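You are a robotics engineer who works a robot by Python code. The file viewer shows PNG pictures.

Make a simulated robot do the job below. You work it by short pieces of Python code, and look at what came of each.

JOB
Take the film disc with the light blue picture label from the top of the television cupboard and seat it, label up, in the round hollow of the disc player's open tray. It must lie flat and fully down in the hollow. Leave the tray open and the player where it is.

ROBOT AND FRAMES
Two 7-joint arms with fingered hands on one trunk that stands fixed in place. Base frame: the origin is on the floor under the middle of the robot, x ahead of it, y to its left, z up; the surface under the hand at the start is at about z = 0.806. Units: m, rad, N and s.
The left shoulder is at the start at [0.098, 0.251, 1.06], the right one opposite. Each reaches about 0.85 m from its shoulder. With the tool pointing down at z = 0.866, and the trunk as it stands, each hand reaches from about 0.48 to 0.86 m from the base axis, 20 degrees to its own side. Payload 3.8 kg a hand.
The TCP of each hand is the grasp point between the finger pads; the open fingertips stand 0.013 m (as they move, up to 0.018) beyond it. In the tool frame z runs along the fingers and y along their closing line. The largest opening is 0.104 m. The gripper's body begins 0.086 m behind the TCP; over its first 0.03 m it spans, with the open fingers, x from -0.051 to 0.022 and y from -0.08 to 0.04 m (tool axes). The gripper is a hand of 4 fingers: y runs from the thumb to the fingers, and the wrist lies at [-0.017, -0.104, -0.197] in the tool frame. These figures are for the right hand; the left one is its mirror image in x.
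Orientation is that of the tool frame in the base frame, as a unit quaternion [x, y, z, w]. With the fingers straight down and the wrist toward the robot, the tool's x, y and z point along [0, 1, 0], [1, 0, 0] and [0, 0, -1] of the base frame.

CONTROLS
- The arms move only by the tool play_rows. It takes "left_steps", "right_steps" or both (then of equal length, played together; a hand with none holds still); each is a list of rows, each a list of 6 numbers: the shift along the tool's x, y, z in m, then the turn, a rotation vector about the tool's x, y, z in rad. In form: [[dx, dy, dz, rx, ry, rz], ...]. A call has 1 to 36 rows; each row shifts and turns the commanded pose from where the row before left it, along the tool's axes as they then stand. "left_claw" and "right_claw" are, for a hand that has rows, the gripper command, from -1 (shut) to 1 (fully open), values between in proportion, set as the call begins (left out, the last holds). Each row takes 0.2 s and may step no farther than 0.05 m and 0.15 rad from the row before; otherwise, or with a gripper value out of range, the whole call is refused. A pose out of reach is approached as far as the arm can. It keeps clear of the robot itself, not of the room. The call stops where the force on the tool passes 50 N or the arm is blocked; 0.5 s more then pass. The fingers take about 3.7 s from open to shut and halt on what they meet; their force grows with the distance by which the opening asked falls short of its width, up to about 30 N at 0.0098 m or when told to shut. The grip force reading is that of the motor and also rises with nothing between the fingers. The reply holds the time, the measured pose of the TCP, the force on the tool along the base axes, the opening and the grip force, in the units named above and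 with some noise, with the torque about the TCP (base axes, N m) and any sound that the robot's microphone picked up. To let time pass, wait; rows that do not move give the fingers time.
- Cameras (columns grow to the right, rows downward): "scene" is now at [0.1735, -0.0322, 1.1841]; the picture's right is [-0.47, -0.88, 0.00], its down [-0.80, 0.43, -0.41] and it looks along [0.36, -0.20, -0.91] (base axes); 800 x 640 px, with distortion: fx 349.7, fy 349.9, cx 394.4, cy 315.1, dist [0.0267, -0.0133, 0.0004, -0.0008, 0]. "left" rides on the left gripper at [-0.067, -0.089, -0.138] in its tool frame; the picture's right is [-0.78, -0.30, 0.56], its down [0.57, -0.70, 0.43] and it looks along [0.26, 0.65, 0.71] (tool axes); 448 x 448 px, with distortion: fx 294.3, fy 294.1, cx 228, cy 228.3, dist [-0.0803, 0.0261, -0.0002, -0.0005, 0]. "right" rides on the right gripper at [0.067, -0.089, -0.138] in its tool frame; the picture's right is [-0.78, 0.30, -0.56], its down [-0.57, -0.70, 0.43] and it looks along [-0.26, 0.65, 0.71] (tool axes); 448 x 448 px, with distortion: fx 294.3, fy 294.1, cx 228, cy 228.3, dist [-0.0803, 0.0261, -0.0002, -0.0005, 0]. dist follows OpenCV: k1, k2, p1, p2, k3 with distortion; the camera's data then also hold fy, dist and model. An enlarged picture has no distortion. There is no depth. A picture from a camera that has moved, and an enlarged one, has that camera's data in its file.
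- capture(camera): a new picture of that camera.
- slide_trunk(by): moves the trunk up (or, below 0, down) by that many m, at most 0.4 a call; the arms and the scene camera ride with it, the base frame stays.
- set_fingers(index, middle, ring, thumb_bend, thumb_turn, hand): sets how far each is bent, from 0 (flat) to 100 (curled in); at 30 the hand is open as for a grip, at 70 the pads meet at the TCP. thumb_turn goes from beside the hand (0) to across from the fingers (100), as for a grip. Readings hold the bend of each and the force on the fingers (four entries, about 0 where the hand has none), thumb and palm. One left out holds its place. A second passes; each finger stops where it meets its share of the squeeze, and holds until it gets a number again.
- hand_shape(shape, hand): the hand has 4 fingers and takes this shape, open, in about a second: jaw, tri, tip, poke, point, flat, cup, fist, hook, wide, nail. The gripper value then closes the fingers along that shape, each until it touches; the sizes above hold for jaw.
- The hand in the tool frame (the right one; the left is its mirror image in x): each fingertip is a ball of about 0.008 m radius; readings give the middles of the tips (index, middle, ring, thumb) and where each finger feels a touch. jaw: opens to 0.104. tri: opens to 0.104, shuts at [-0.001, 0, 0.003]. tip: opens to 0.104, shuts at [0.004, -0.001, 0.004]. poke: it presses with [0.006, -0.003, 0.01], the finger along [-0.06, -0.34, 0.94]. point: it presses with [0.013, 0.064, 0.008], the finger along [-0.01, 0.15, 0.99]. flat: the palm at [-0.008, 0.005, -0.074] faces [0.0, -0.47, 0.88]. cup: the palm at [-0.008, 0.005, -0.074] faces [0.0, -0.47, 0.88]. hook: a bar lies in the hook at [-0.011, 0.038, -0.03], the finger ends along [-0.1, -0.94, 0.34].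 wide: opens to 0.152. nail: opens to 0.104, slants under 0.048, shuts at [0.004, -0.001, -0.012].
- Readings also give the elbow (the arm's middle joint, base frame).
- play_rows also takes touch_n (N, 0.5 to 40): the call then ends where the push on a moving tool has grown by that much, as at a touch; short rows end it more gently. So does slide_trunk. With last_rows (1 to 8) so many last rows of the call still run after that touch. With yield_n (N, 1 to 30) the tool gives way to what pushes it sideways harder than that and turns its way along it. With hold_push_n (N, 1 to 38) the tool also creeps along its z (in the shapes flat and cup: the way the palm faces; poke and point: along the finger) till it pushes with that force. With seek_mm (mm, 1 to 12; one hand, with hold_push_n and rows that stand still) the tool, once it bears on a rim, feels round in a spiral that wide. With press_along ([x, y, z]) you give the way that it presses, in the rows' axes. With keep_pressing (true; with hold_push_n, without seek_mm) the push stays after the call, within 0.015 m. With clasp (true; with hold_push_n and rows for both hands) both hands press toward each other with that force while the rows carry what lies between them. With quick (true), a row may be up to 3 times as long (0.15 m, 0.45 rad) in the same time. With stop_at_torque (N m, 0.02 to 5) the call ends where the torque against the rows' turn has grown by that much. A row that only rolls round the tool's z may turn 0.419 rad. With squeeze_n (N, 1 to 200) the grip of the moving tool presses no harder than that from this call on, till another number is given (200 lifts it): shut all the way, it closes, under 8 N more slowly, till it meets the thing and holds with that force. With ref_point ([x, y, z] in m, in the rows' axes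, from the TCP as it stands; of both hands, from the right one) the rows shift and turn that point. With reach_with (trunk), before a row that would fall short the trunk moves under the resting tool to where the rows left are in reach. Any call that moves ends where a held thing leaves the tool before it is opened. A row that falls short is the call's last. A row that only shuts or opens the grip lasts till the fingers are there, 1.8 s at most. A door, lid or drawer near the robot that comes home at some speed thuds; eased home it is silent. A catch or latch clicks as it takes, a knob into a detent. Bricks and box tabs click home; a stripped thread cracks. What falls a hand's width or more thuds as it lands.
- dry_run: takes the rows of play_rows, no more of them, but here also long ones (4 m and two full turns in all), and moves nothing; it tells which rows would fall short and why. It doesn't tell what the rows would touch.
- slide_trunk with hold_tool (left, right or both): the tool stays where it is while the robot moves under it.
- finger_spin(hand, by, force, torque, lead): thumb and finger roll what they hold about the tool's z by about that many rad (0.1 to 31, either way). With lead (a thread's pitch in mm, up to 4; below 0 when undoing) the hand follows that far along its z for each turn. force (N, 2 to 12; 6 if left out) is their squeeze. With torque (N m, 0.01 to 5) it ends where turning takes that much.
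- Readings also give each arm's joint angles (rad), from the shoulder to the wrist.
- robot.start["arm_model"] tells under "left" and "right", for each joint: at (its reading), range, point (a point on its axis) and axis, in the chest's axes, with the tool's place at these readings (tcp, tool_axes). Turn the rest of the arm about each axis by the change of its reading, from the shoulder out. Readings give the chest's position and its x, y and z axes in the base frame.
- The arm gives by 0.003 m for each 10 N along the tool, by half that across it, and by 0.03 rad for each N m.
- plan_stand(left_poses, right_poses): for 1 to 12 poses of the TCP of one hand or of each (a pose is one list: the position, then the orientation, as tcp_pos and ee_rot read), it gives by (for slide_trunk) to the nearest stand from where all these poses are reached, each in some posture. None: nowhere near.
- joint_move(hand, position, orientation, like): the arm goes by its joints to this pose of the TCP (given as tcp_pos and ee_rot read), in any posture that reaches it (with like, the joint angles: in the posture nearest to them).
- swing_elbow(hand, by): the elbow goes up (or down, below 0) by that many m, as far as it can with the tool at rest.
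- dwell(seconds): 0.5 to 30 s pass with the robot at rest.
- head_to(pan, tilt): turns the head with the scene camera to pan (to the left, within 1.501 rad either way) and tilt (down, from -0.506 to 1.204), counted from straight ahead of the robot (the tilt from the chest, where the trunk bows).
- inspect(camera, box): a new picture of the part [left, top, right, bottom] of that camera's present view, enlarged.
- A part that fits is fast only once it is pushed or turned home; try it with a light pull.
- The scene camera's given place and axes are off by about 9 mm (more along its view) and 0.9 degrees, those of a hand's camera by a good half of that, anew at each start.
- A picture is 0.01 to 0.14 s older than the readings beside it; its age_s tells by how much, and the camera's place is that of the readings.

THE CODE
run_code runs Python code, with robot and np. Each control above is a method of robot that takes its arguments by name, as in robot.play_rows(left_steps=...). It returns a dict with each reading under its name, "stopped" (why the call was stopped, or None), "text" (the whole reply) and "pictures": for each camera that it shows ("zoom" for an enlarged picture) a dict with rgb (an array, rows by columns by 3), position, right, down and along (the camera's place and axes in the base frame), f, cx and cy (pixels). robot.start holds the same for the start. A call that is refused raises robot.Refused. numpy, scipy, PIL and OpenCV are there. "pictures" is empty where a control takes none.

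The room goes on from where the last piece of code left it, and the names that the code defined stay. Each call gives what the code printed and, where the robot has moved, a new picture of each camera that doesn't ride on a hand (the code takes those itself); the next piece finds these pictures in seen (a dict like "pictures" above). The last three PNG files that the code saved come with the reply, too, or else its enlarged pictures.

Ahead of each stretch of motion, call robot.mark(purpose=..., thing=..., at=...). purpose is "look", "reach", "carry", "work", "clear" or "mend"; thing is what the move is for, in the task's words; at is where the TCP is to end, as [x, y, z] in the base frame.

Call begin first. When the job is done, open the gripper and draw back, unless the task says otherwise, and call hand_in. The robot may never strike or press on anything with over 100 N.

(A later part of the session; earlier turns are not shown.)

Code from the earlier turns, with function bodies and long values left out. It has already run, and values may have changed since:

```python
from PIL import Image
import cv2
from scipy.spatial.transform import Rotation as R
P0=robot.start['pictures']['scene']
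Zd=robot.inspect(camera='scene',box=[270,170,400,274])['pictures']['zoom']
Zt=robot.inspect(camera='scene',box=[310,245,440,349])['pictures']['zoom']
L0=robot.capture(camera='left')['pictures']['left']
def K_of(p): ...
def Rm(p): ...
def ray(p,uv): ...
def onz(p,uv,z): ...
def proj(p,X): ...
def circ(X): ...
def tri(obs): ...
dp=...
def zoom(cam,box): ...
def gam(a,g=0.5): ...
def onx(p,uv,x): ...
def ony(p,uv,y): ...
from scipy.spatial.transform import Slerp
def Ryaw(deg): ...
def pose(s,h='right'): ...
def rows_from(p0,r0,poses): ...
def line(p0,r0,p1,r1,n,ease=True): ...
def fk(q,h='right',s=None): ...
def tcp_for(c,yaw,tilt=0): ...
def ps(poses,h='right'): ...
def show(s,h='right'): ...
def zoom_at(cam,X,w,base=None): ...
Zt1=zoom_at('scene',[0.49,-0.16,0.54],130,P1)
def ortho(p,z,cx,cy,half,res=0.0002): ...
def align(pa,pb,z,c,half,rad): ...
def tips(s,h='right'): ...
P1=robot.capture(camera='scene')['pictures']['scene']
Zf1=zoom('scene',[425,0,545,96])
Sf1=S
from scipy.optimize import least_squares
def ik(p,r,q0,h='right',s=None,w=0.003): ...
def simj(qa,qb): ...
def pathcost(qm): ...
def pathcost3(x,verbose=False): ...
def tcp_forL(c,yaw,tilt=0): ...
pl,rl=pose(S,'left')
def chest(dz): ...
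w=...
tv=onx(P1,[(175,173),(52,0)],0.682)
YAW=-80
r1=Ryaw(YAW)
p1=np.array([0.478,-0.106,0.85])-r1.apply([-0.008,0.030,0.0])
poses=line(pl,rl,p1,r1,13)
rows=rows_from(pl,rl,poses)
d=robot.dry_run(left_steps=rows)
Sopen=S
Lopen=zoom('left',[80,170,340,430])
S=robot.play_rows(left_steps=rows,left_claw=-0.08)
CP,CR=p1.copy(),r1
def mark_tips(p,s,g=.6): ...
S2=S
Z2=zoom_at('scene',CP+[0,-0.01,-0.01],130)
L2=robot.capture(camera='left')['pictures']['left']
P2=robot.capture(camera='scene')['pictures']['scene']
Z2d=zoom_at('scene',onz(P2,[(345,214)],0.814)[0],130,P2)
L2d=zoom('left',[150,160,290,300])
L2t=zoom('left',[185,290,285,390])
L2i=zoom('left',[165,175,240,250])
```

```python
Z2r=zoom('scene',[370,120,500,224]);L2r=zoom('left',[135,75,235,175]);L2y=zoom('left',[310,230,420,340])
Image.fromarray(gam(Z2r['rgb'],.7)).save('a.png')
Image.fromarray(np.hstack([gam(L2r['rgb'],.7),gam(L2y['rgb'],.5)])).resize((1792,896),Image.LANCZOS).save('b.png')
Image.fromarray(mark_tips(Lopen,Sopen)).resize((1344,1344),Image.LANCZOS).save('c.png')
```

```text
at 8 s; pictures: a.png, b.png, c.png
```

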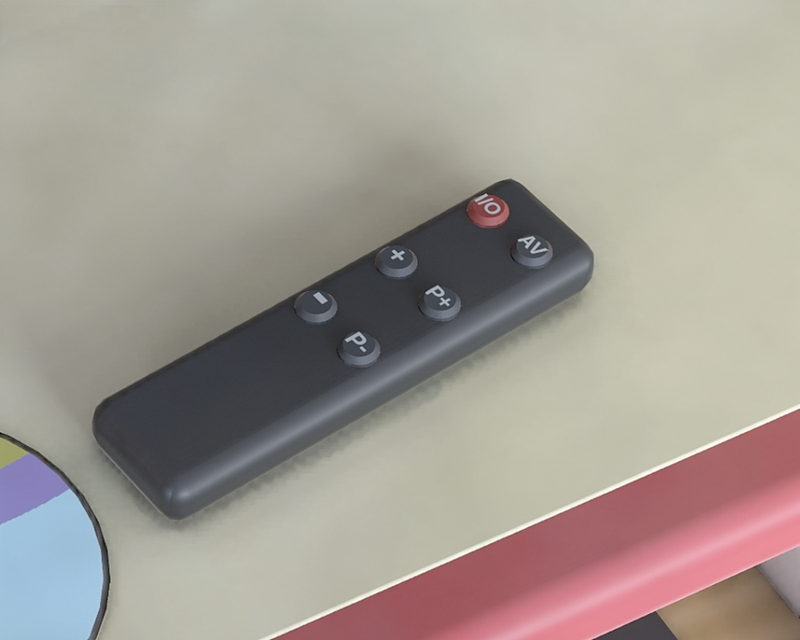

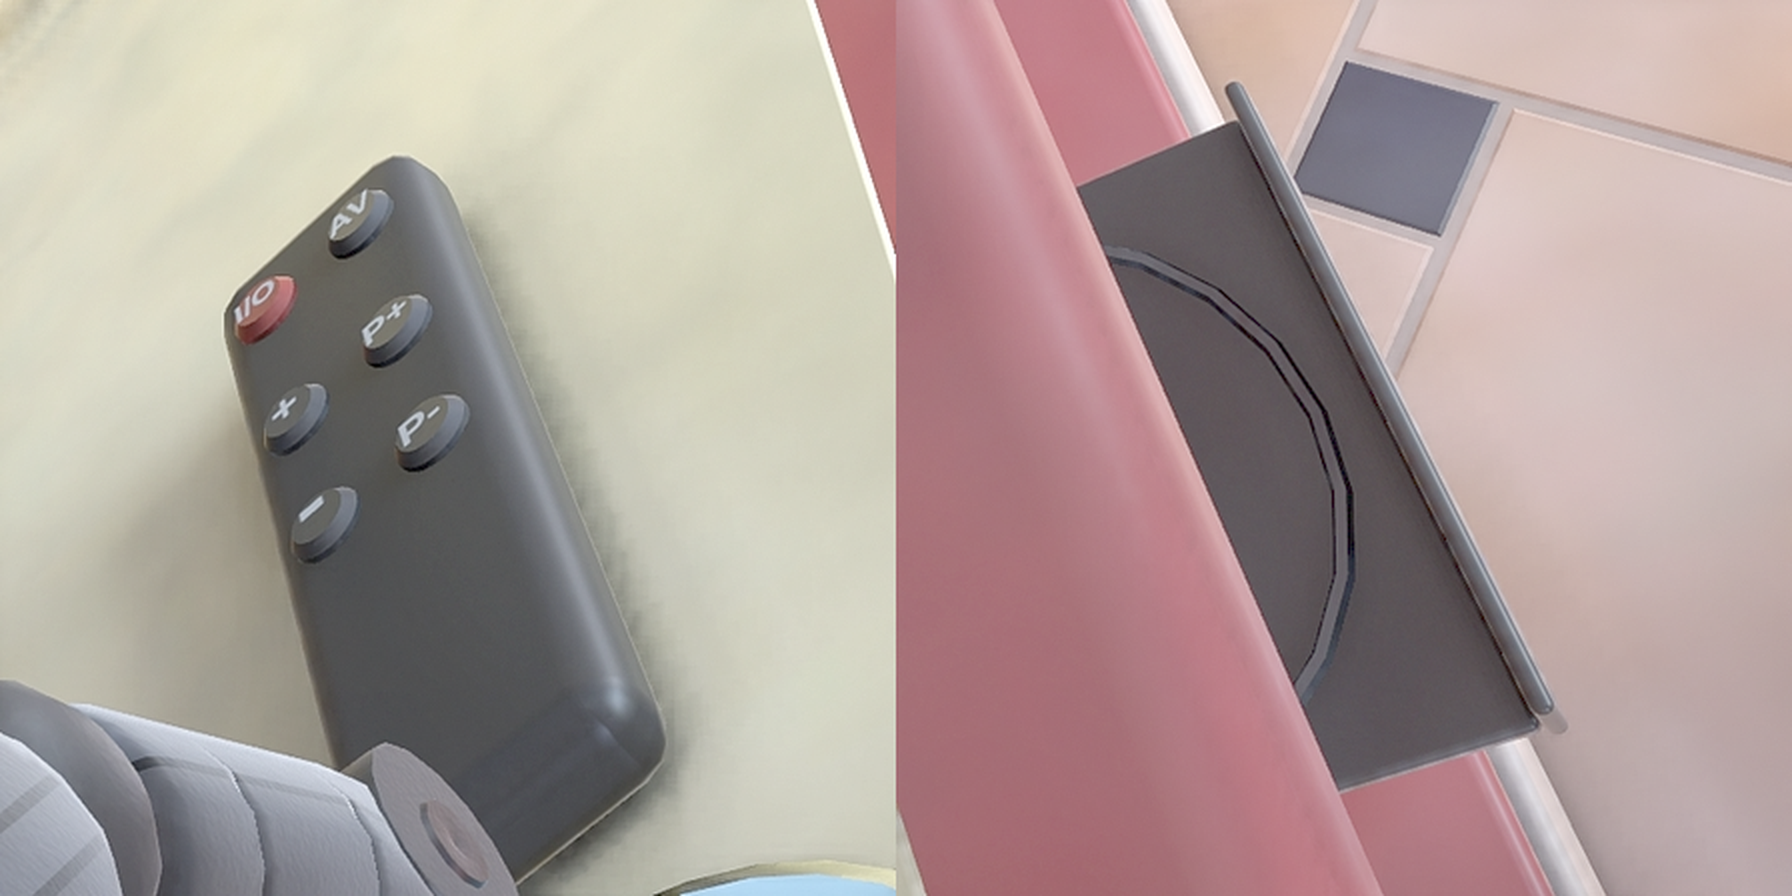

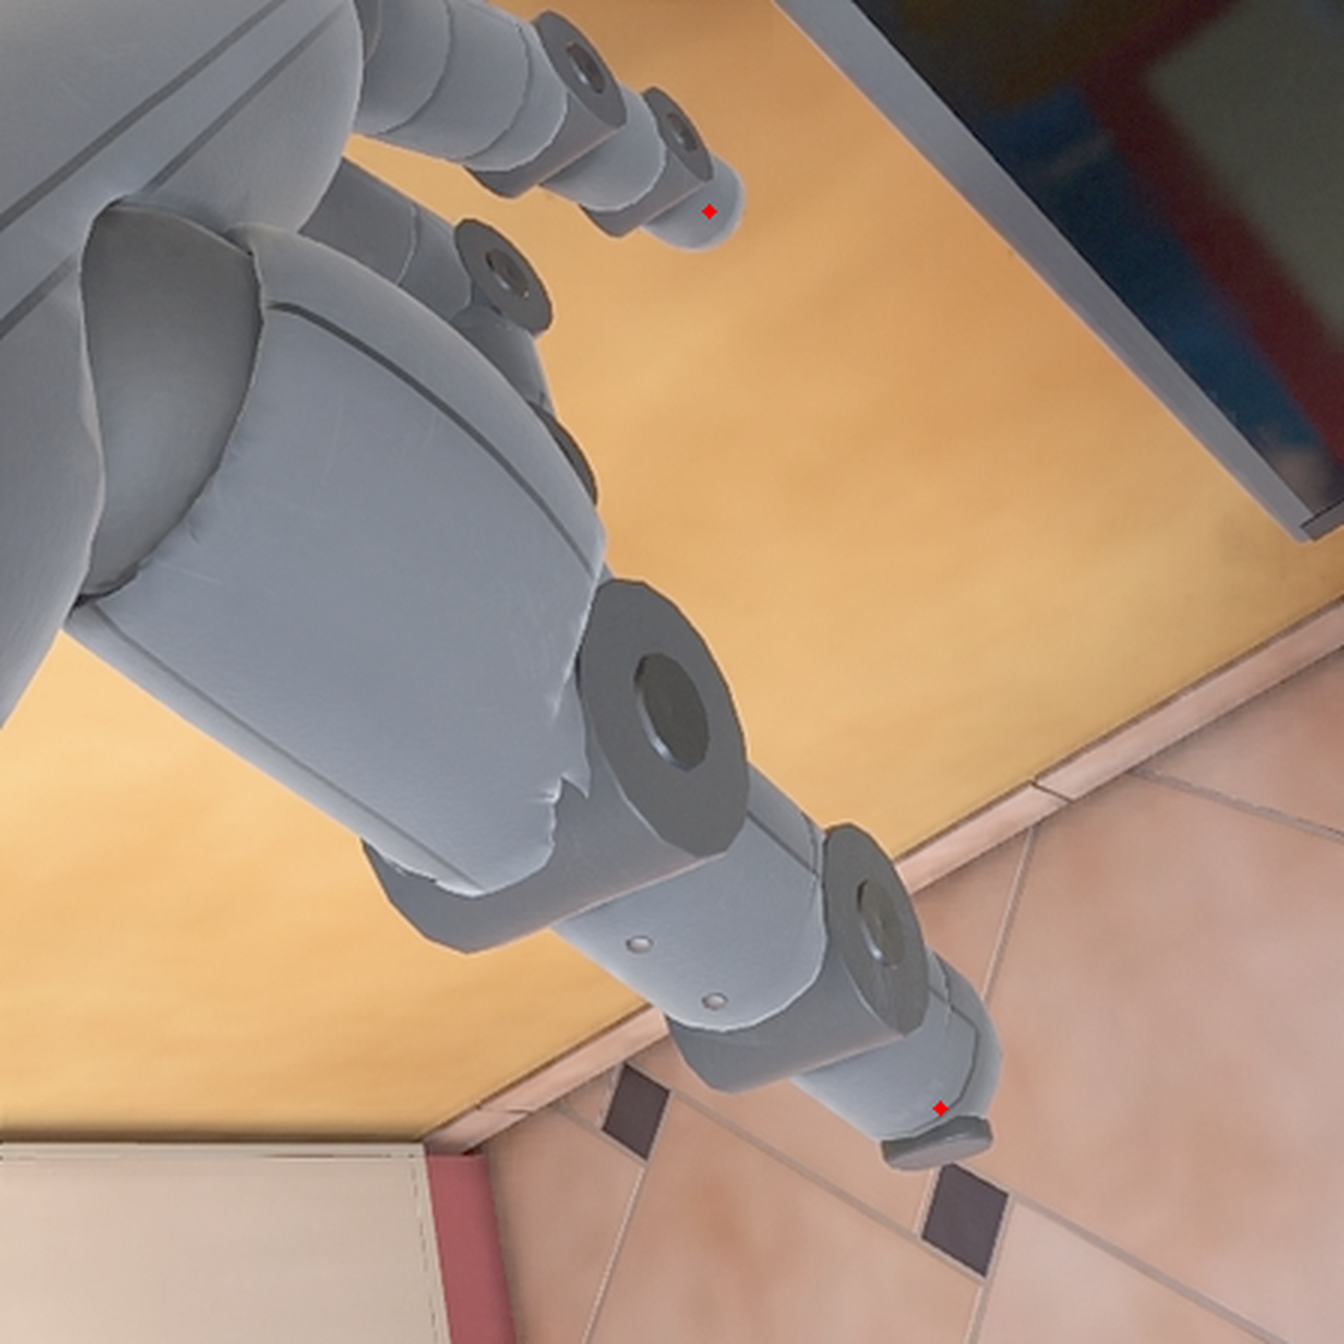

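```python
def corr(p,x):
    M=Rm(p);q=dict(p);q['position']=np.array(p['position'])+M@x[:3]
    M2=M@R.from_rotvec(x[3:6]).as_matrix();q['right'],q['down'],q['along']=M2.T;return q
A=lambda *a:np.array(a,float)
# known points (fingertips)
KN=[('s',Zf1,A(300,408)/2,tips(Sf1)[0],.001),('s',Zf1,A(1138,1050)/2,tips(Sf1)[3],.001),
    ('s',Z2,A(941,437)/2,tips(S2,'left')[0],.0005),('s',Z2,A(464,640)/2,tips(S2,'left')[3],.0005),
    ('l',L2t,A(381,262)/2,tips(S2,'left')[3],.0005),('l',L2i,A(534,632)/2,tips(S2,'left')[0],.0005),
    ('l',Lopen,A(692,198)/3,tips(Sopen,'left')[0],.0008),('l',Lopen,A(918,1062)/3,tips(Sopen,'left')[3],.001)]
# matched points
MT={'plus':[('s',Z2r,A(398,256)),('l',L2r,A(284,408)/2)],'minus':[('s',Z2r,A(319,298)),('l',L2r,A(311,509)/2)],
    'pp':[('s',Z2r,A(445,301)),('l',L2r,A(395,308)/2)],
    'bzL':[('s',Zt,A(648,1143)/2),('s',Zt1,A(326,549)),('l',L2y,A(1545-896,709)/2)],
    'bzR':[('s',Zt,A(1379,784)/2),('s',Zt1,A(642,398)),('l',L2y,A(1233-896,86)/2)],
    'd1':[('s',Z2d,A(590,882)/2),('l',L2d,A(738,1043)/3)],'d2':[('s',Z2d,A(523,804)/2),('l',L2d,A(594,1143)/3)],
    'tv':[('s',P0,A(136,129)),('s',P1,A(176,173)),('l',Lopen,A(1308,542)/3)],
    'gc':[('s',P0,A(645,106)),('s',P1,A(590,147)),('l',L2,A(617,37)/3)]}
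LAB=[('s',Z2d,A((859,326),(1166,393),(1246,464),(1313,640),(880,984),(590,882),(523,804),(486,660))/2),
     ('l',L2d,A((738,1043),(594,1143),(425,1198),(1029,450),(730,124),(445,217),(252,393))/3)]
GE=[('s',Z2,A((172,1247),(1598,629))/2),('l',L2d,A((998,0),(1338,1055))/3),('l',L2,A((1027,1340))[:]/3)]
def perp(p,uv,X):
    r=ray(p,uv)[0];d=X-p['position'];return d-r*(d@r)
def resid(x,verbose=False):
    c=lambda k,p:corr(p,x[:6] if k=='s' else x[6:12])
    out=[x[:3]/[.005,.005,.008],x[3:6]/.01,x[6:9]/.004,x[9:12]/.007]
    for k,p,uv,X,s in KN:
        e=perp(c(k,p),uv,X);out.append(e/s)
        if verbose: print('tip',k,e*1000)
    for n,ob in MT.items():
        X,_=tri([(c(k,p),uv) for k,p,uv in ob]);s=.0015 if n in('tv','gc') else .0004
        for k,p,uv in ob: out.append(perp(c(k,p),uv,X)/s)
        if n=='gc': out.append([(X[2]-x[14]+.0015)/.002])
        if verbose: print(n,X,np.array(_)*1000)
    for k,p,uv in LAB:
        e=np.linalg.norm(onz(c(k,p),uv,x[14])[:,:2]-x[12:14],axis=1)-x[15];out.append(e/.0004)
        if verbose: print('lab',e*1000)
    G=np.vstack([onz(c(k,p),uv,x[14]-.0015) for k,p,uv in GE]);f=np.polyfit(G[:,1],G[:,0],1);out.append((G[:,0]-np.polyval(f,G[:,1]))/.0006)
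    if verbose: print('edge',f,G)
    return np.concatenate(out)
o=least_squares(resid,np.r_[np.zeros(12),.52,-.165,.81,.058],x_scale=0.001);XC=o.x;print(XC);resid(XC,True)
print('sd',np.sqrt(np.diag(np.linalg.inv(o.jac.T@o.jac))))
cs=lambda p:corr(p,XC[:6]);cl=lambda p:corr(p,XC[6:12])
print('hole',onz(cs(Z2d),A((900,642),(847,643),(954,641),(900,599),(900,686))/2,XC[14]))
print('rim',circ(onz(cs(Zd),dp,XC[14]))[:2],circ(onz(cs(Z2d),A((473,660),(1327,640),(890,313),(880,994),(1240,445),(560,870))/2,XC[14]))[:2])
```

```text
[-0.0054  0.0004  0.0032 -0.0125  0.009  -0.0077  0.0006  0.0025 -0.0066
 -0.0004  0.0069 -0.0059  0.5148 -0.1603  0.8083  0.0578]
tip s [0.6604 0.1174 0.9044]
tip s [ 0.4234  0.7645 -0.4364]
tip s [-0.418  -0.2817 -0.2844]
tip s [-0.212   0.3342 -0.1808]
tip l [0.9744 0.7658 0.2763]
tip l [-0.3734 -0.3895  0.1112]
tip l [ 0.0859 -0.9101 -0.2691]
tip l [1.6572 0.0282 0.4173]
plus [ 0.5387 -0.3356  0.8267] [0.055 0.055]
minus [ 0.5346 -0.3066  0.8269] [0.1293 0.1293]
pp [ 0.5166 -0.3383  0.8272] [0.0986 0.0986]
bzL [ 0.4107 -0.0911  0.5298] [0.4786 0.4643 0.0151]
bzR [ 0.4111 -0.2271  0.5274] [0.1141 0.0998 0.0226]
d1 [ 0.497  -0.1053  0.8087] [0.0774 0.0774]
d2 [ 0.5126 -0.1022  0.809 ] [0.1611 0.1611]
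tv [0.6819 0.0712 0.8575] [0.2456 0.3707 0.1404]
gc [ 0.4511 -0.6314  0.8064] [1.8082 1.3998 0.6454]
lab [-0.091  -0.0281 -0.1144  0.0281  0.018  -0.0173  0.1213 -0.0928]
lab [-0.2974 -0.0104  0.2278  0.1071 -0.0167 -0.0518  0.2176]
edge [-0.0016  0.4484] [[ 0.448   0.0215  0.8068]
 [ 0.4484 -0.1818  0.8068]
 [ 0.4491 -0.2028  0.8068]
 [ 0.4484 -0.0838  0.8068]
 [ 0.4488  0.0208  0.8068]]
sd [0.0018 0.0014 0.0013 0.0025 0.0029 0.0024 0.0006 0.0006 0.001  0.0026
 0.0029 0.0031 0.0008 0.0006 0.0011 0.0002]
hole [[ 0.5146 -0.1602  0.8083]
 [ 0.5178 -0.1535  0.8083]
 [ 0.5112 -0.1669  0.8083]
 [ 0.5214 -0.1634  0.8083]
 [ 0.5076 -0.1569  0.8083]]
rim (array([ 0.4763, -0.1025]), np.float64(0.05949206332946211)) (array([ 0.5148, -0.1603]), np.float64(0.05948381508910146))
at 8 s; pictures: none, as the robot has not moved
```

```python
def totool(X,s):
    p,r=pose(s,'left');return r.inv().apply(np.array(X)-p)
for n,a,b in (('idx ball',A(941,437)/2,(L2i,A(534,632)/2)),('idx dip',A(1070,390)/2,(L2i,A(526,301)/2)),('th ball',A(464,640)/2,(L2t,A(381,262)/2)),('th ip',A(318,742)/2,(L2t,A(527,577)/2)),('th mp',A(310,568)/2,(L2t,A(188,280)/2)),('idx nail',A(950,502)/2,(L2i,A(670,698)/2)),('idx pip',A(1126,231)/2,(L2d,A(341,88)/3))):
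    X,e=tri([(cs(Z2),a),(cl(b[0]),b[1])]);print(n,totool(X,S2),np.array(e)*1000)
print('cams in tool',totool(cs(Z2)['position'],S2),totool(cl(L2)['position'],S2))
def crop(p,c,h,k,g=.6):
    x,y=int(c[0]),int(c[1]);im=cv2.copyMakeBorder(gam(p['rgb'],g),h,h,h,h,cv2.BORDER_CONSTANT)[y:y+2*h,x:x+2*h]
    return cv2.resize(im,None,fx=k,fy=k,interpolation=cv2.INTER_CUBIC),lambda uv:(np.array(uv)-[x-h,y-h]+.5)*k-.5
a,_=crop(Z2,(485,220),60,6);b,_=crop(Z2,(215,330),60,6);c,_=crop(Z2,(285,160),60,6);d,_=crop(Zf1,(570,510),90,4)
Image.fromarray(np.vstack([np.hstack([a,b]),np.hstack([c,d])])).save('a.png')
```

```text
idx ball [-0.0098  0.031  -0.0116] [0.1528 0.1528]
idx dip [-0.0191  0.0449 -0.0185] [0.3618 0.3618]
th ball [-0.0029 -0.0319 -0.0152] [0.4701 0.4701]
th ip [-0.008  -0.0534 -0.0196] [0.1315 0.1315]
th mp [-0.0132 -0.0466 -0.052 ] [0.2577 0.2577]
idx nail [-0.0123  0.029  -0.003 ] [0.1559 0.1559]
idx pip [-0.0214  0.0551 -0.0415] [0.3679 0.3679]
cams in tool [-0.3376 -0.1083 -0.4415] [-0.0685 -0.0951 -0.1401]
at 8 s; pictures: a.png
```

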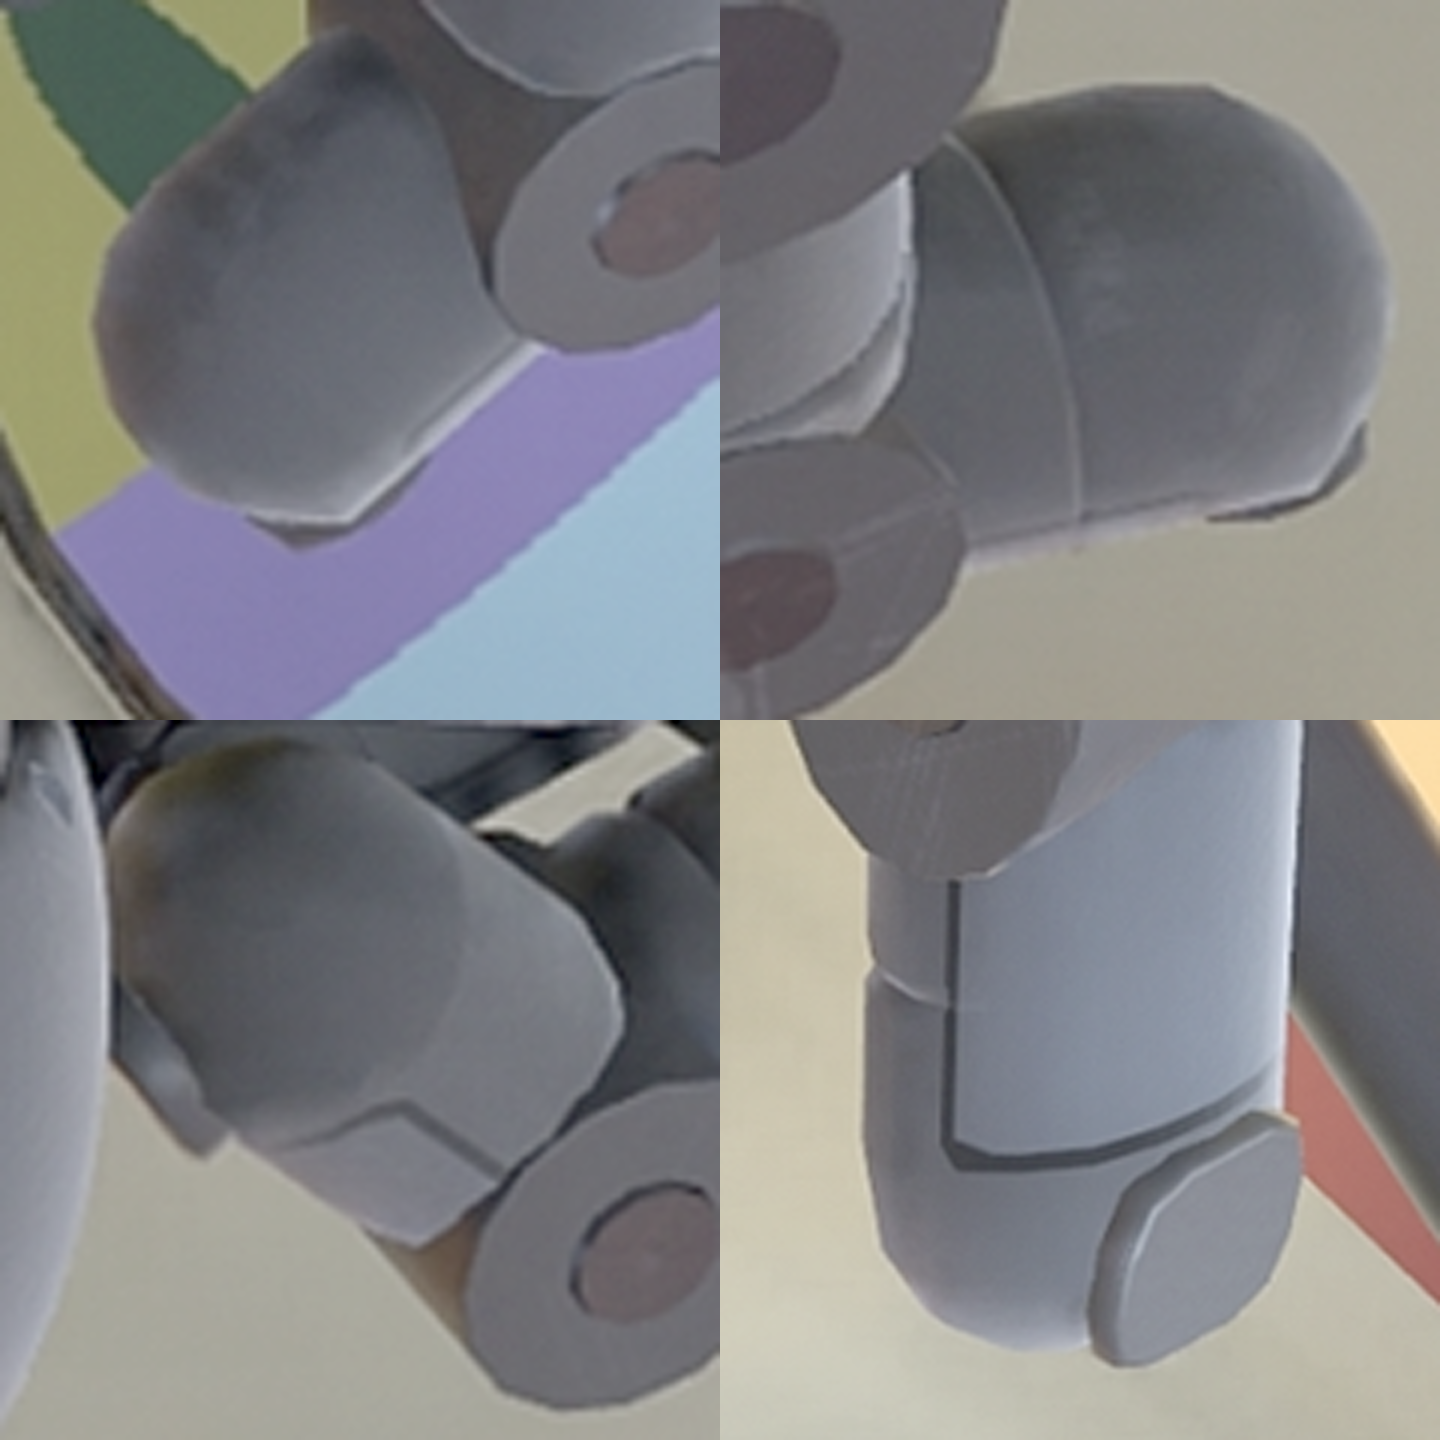

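```python
HOLE=np.array([0.5147,-0.1603,0.8083])
def bez(pts,r0,r1,n,ease=0.7):
    pts=[np.array(p,float) for p in pts]
    def B(t):
        q=pts
        while len(q)>1: q=[a+(b-a)*t for a,b in zip(q[:-1],q[1:])]
        return q[0]
    T=np.linspace(0,1,200);C=np.array([B(t) for t in T]);s=np.r_[0,np.cumsum(np.linalg.norm(np.diff(C,axis=0),axis=1))]
    u=np.arange(1,n+1)/n;u=(1-ease)*u+ease*(3*u**2-2*u**3);sl=Slerp([0,1],R.concatenate([r0,r1]))
    return [(B(np.interp(a*s[-1],s,T)),sl(min(a,1))) for a in u]
p0,r0=pose(S2,'left')
idx=np.array([-0.0105,0.0335,0]);udir=np.array([-0.14,0.99,0])
p1=HOLE-r0.apply(idx-0.0005*udir);p1[2]=0.816
robot.mark(purpose='reach',thing='film disc with the light blue picture label',at=[float(p1[0]),float(p1[1]),0.806])
poses=bez([p0,[p1[0],p1[1],0.84],p1],r0,r0,7)
S=robot.play_rows(left_steps=rows_from(p0,r0,poses),left_claw=0.02);show(S,'left');S3=S;print(p1)
def look(S,X):
    Zs=cs(zoom_at('scene',X,110));Ll=robot.capture(camera='left')['pictures']['left'];Lz=cl(zoom('left',[140,190,320,370]))
    return Zs,cl(Ll),Lz
Z3,L3,L3z=look(S,p1)
def overlay(p,S,k,z=0.8083):
    im=cv2.resize(gam(p['rgb'],.7),None,fx=k,fy=k,interpolation=cv2.INTER_CUBIC)
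    T=tips(S,'left')[[0,3]];F=T.copy();F[:,2]=z
    for X,c in ((T,(255,0,0)),(F,(0,255,0)),(HOLE,(255,255,0))):
        for uv in proj(p,X): cv2.circle(im,tuple(int(round((v+.5)*k-.5)) for v in uv),4,c,-1)
    return im
Image.fromarray(overlay(Z3,S,2)).save('a.png');Image.fromarray(overlay(L3z,S,3)).save('b.png')
print(tips(S,'left')[[0,3]]-HOLE)
```

```text
t 9.6 stopped None
  left_tcp_pos [0.5208, -0.1261, 0.8172]
  left_ee_rot [0.996, 0.09, -0.002, -0.001]
  left_ft_force [-0.5, -0.5, 0.2]
  left_torque [-0.01, -0.03, -0.01]
  left_finger_gap 0.0535
  left_grip_force 0.1
  left_shape nail
  left_bend [57.0, 93.0, 95.0, 40.0, 100.0]
  left_finger forces [0.0, 0.0, 0.0, 0.0, 0.0, 0.1]
  left_fingertips [[-0.0097, 0.0328, -0.0076], [0.0108, -0.0027, -0.0444], [0.0298, -0.0075, -0.0527], [-0.0003, -0.035, -0.0101]]
  left_joint angles [1.073, -0.019, -1.105, 1.168, 1.089, -1.105, -0.45]
  left_elbow [0.3347, 0.2181, 1.0]
  left joints allow a turn about the tool's z of [0.698, -1.745]
  trunk travel left (down, up) [-0.324, 0.432]
  chest position [0.0452, -0.0012, 1.1741]
[ 0.519 -0.126  0.816]
[[ 0.0025  0.0002  0.0165]
 [-0.0004  0.0686  0.0191]]
at 10 s; pictures: scene, a.png, b.png
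```

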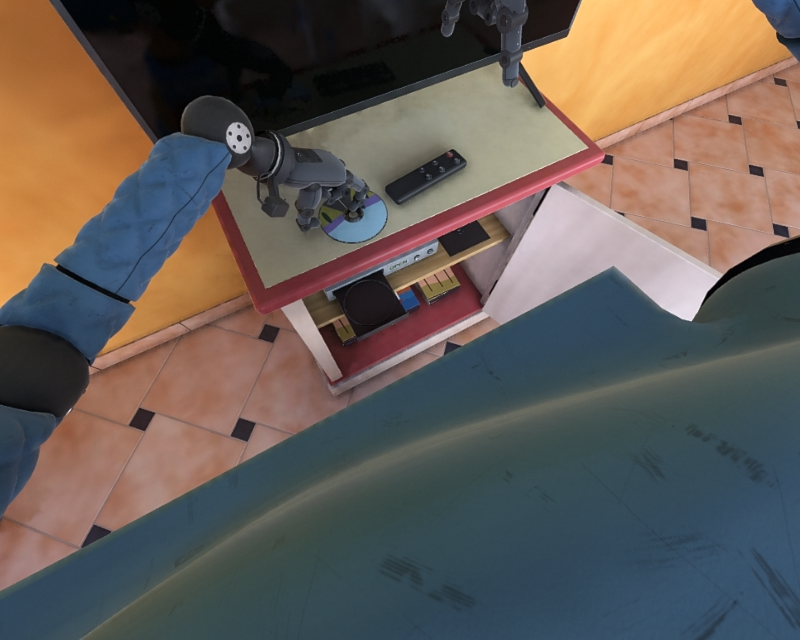

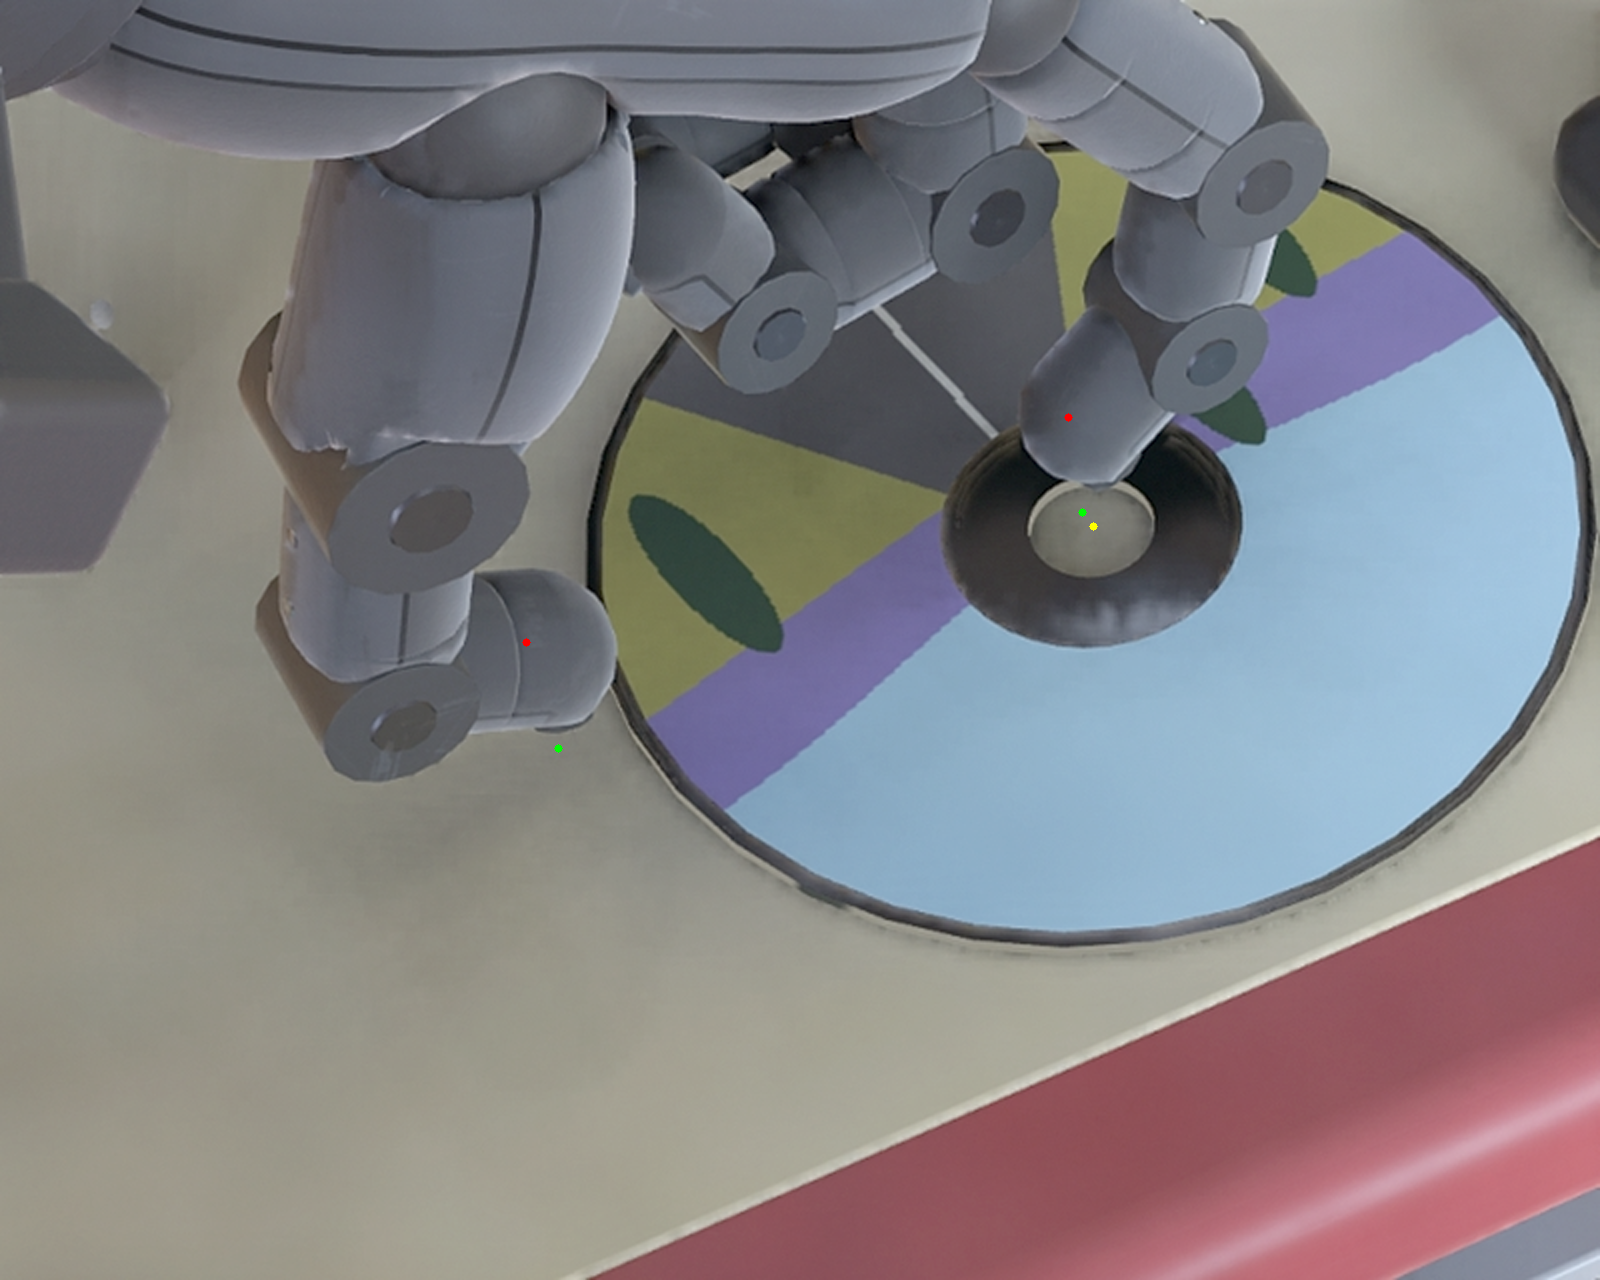

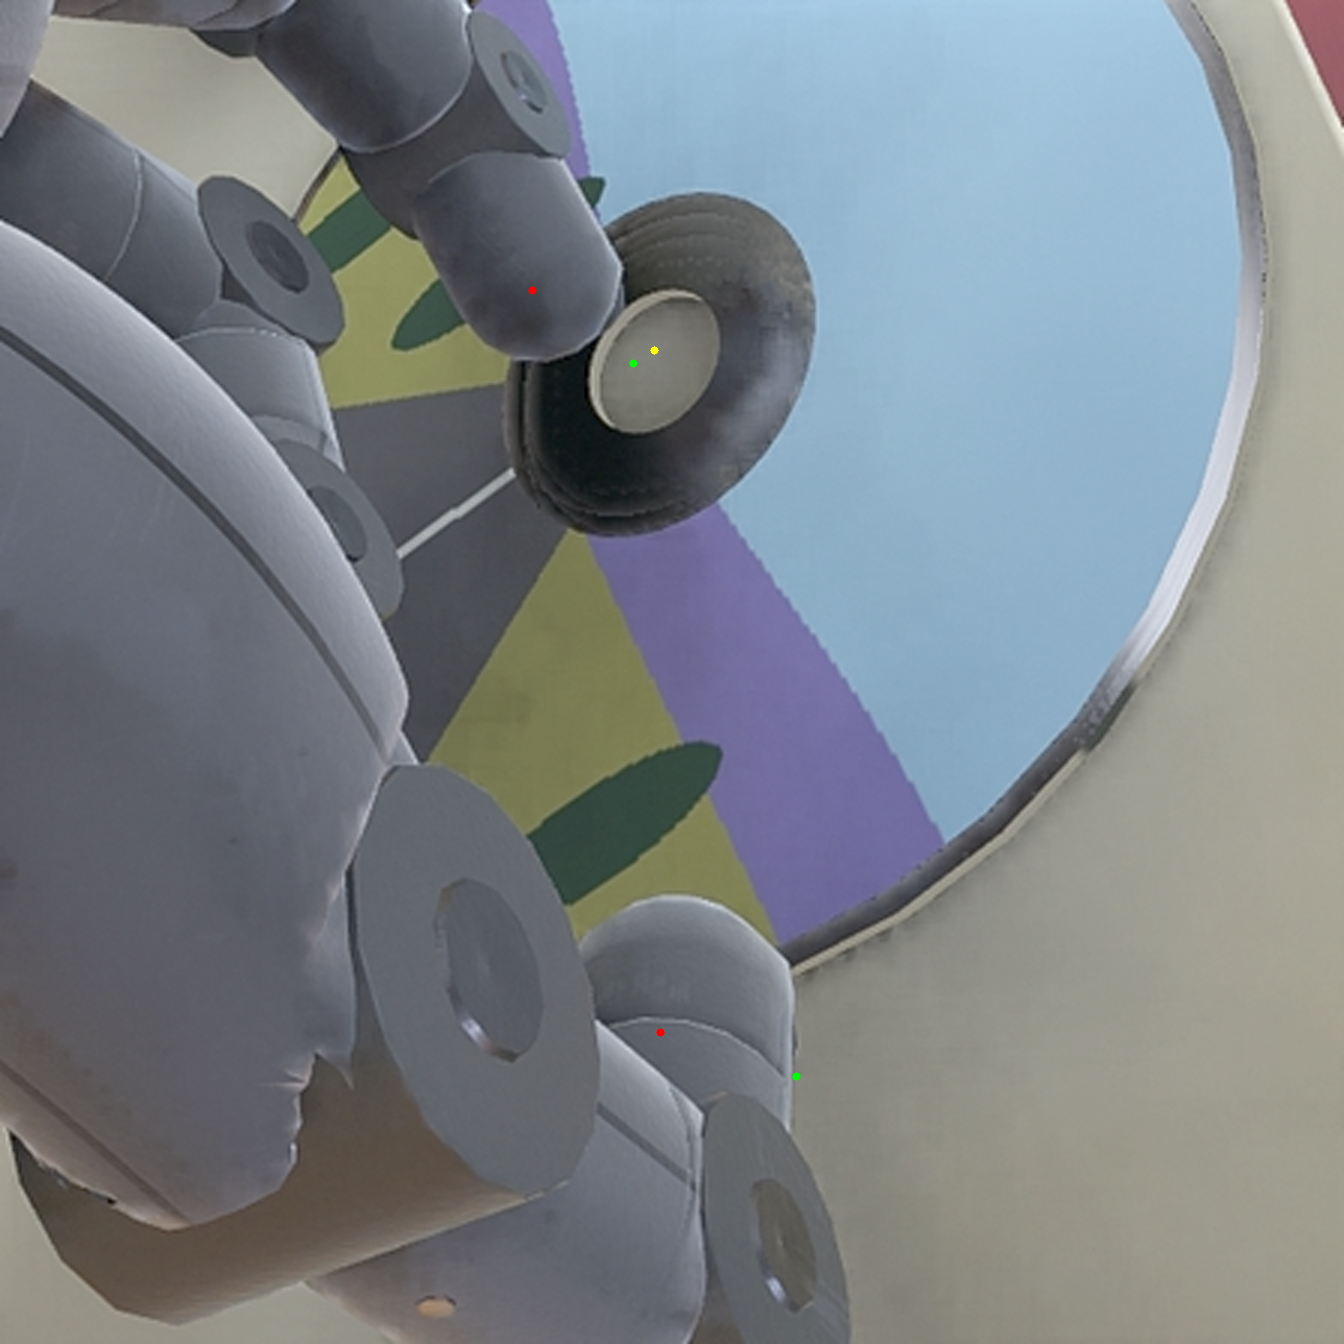

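```python
def onplane(p,uv,P,n):
    r=ray(p,uv);o=np.array(p['position']);return o+r*(((P-o)@n)/(r@n))[:,None]
def nailpts(Zs,S,ball_uv,uv,i,offs):
    T=tips(S,'left')[i];n=pose(S,'left')[1].apply([1,0,0])
    b=totool(onplane(Zs,ball_uv,T,n)[0],S);print('ball',b,S['left_fingertips'][i])
    for off in offs: print('  off',off,((totool(onplane(Zs,uv,T-n*off,n),S)-b)*1000).round(1).tolist())
f=lambda c,uv,k=6,h=60:(np.array(uv,float)+.5)/k-.5+[c[0]-h,c[1]-h]
nailpts(cs(Z2),S2,f((485,220),(272,345)),f((485,220),[(250,518),(300,548),(360,533),(430,465)]),0,(0.0,0.002,0.003,0.004))
nailpts(cs(Z2),S2,f((215,330),(1180-720,295)),f((215,330),[(1366-720,425),(1360-720,465),(1320-720,503),(1210-720,520)]),3,(0.0,0.002,0.003,0.004,0.005))
nailpts(Z3,S3,A(1086,416)/2,A((1082,487),(1110,487),(1140,462))/2,0,(0.002,0.004))
nailpts(Z3,S3,A(535,650)/2,A((590,715),(570,730),(537,730))/2,3,(0.003,0.005))
print('hole',totool(onz(Z3,A(1091,526)/2,0.8083),S3),totool(onz(L3z,A(654,361)/3,0.8083),S3),totool(tri([(Z3,A(1091,526)/2),(L3z,A(654,361)/3)])[0],S3))
print('idx',totool(tri([(Z3,A(1086,416)/2),(L3z,A(535,277)/3)])[0],S3))
```

```text
ball [-0.0104  0.0306 -0.0132] [-0.0104, 0.0311, -0.0117]
  off 0.0 [[0.0, -2.8, 8.9], [0.0, -1.0, 12.3], [0.0, 1.8, 13.5], [0.0, 5.6, 12.1]]
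  off 0.002 [[-2.0, -3.6, 6.2], [-2.0, -1.8, 9.6], [-2.0, 1.0, 10.8], [-2.0, 4.7, 9.4]]
  off 0.003 [[-3.0, -4.1, 4.9], [-3.0, -2.2, 8.3], [-3.0, 0.5, 9.5], [-3.0, 4.3, 8.0]]
  off 0.004 [[-4.0, -4.5, 3.6], [-4.0, -2.7, 6.9], [-4.0, 0.1, 8.1], [-4.0, 3.8, 6.7]]
ball [-0.001  -0.0313 -0.0139] [-0.001, -0.0316, -0.013]
  off 0.0 [[0.0, 4.9, 12.9], [0.0, 4.0, 14.9], [0.0, 1.9, 15.7], [0.0, -2.5, 13.0]]
  off 0.002 [[-2.0, 4.4, 10.3], [-2.0, 3.5, 12.3], [-2.0, 1.4, 13.0], [-2.0, -3.0, 10.4]]
  off 0.003 [[-3.0, 4.2, 9.0], [-3.0, 3.3, 11.0], [-3.0, 1.2, 11.7], [-3.0, -3.2, 9.1]]
  off 0.004 [[-4.0, 3.9, 7.7], [-4.0, 3.1, 9.6], [-4.0, 1.0, 10.4], [-4.0, -3.4, 7.8]]
  off 0.005 [[-5.0, 3.7, 6.4], [-5.0, 2.8, 8.3], [-5.0, 0.7, 9.1], [-5.0, -3.6, 6.5]]
ball [-0.0097  0.0352 -0.006 ] [-0.0097, 0.0328, -0.0076]
  off 0.002 [[-2.0, -3.0, 8.2], [-2.0, 0.7, 10.9], [-2.0, 5.2, 9.8]]
  off 0.004 [[-4.0, -4.1, 5.5], [-4.0, -0.4, 8.2], [-4.0, 4.1, 7.1]]
ball [-0.0003 -0.0342 -0.008 ] [-0.0003, -0.035, -0.0101]
  off 0.003 [[-3.0, 3.0, 10.9], [-3.0, 0.2, 11.4], [-3.0, -3.6, 8.4]]
  off 0.005 [[-5.0, 2.3, 8.3], [-5.0, -0.6, 8.8], [-5.0, -4.3, 5.8]]
hole [[-0.0121  0.0324  0.0089]] [[-0.0117  0.0313  0.0089]] [-0.0109  0.0331  0.0107]
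idx [-0.0098  0.0351 -0.0062]
at 10 s; pictures: none, as the robot has not moved
```

```python
rows=[[-0.0009,-0.0003,0.003,0,0,0],[-0.0004,-0.0002,0.003,0,0,0]]+[[0,0,0.002,0,0,0]]*2+[[0,0,0.001,0,0,0]]*8
S=robot.play_rows(left_steps=rows,left_claw=-0.075,touch_n=2.0);show(S,'left');S4=S
Z4,L4,L4z=look(S,p1)
Image.fromarray(overlay(Z4,S,2)).save('a.png');Image.fromarray(overlay(L4z,S,3)).save('b.png')
def nails_view(S):
    T=tips(S,'left')[[0,3]];L=cl(robot.capture(camera='left')['pictures']['left'])
    a=cl(zoom_at('left',T[0]-[0,0,.005],60,L));b=cl(zoom_at('left',T[1]-[0,0,.005],60,L))
    Image.fromarray(np.hstack([gam(a['rgb'],.6),gam(b['rgb'],.6)])).resize((1792,896),Image.LANCZOS).save('c.png');return a,b
N4=nails_view(S)
print(tips(S,'left')[[0,3]]-HOLE)
```

```text
t 12.1 stopped stopped in row 10 (left hand): the force on the tool changed by as much as was asked; the commanded pose now lies on the row's line, as far along as the tool got
  left_tcp_pos [0.5192, -0.126, 0.8023]
  left_ee_rot [0.996, 0.09, -0.002, -0.001]
  left_ft_force [-0.5, -0.9, 0.4]
  left_torque [-0.02, 0.02, -0.02]
  left_finger_gap 0.0477
  left_grip_force 0.0
  left_shape nail
  left_bend [60.0, 93.0, 95.0, 40.0, 100.0]
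  left_finger forces [0.0, 0.0, 0.1, 0.0, 1.1, 0.0]
  left_fingertips [[-0.0103, 0.0307, -0.0129], [0.011, -0.0027, -0.0455], [0.0303, -0.0076, -0.054], [-0.0008, -0.0324, -0.0131]]
  left_touch [None, None, None, [-0.0057, -0.028, -0.0043]]
  left_joint angles [1.054, -0.024, -1.11, 1.147, 1.082, -1.08, -0.468]
  left_elbow [0.3293, 0.2176, 0.9943]
  left joints allow a turn about the tool's z of [0.524, -1.745]
  trunk travel left (down, up) [-0.324, 0.432]
  chest position [0.0451, -0.0012, 1.1741]
[[-0.0001  0.0022  0.0069]
 [-0.002   0.066   0.0072]]
at 12 s; pictures: scene, a.png, b.png, c.png
```

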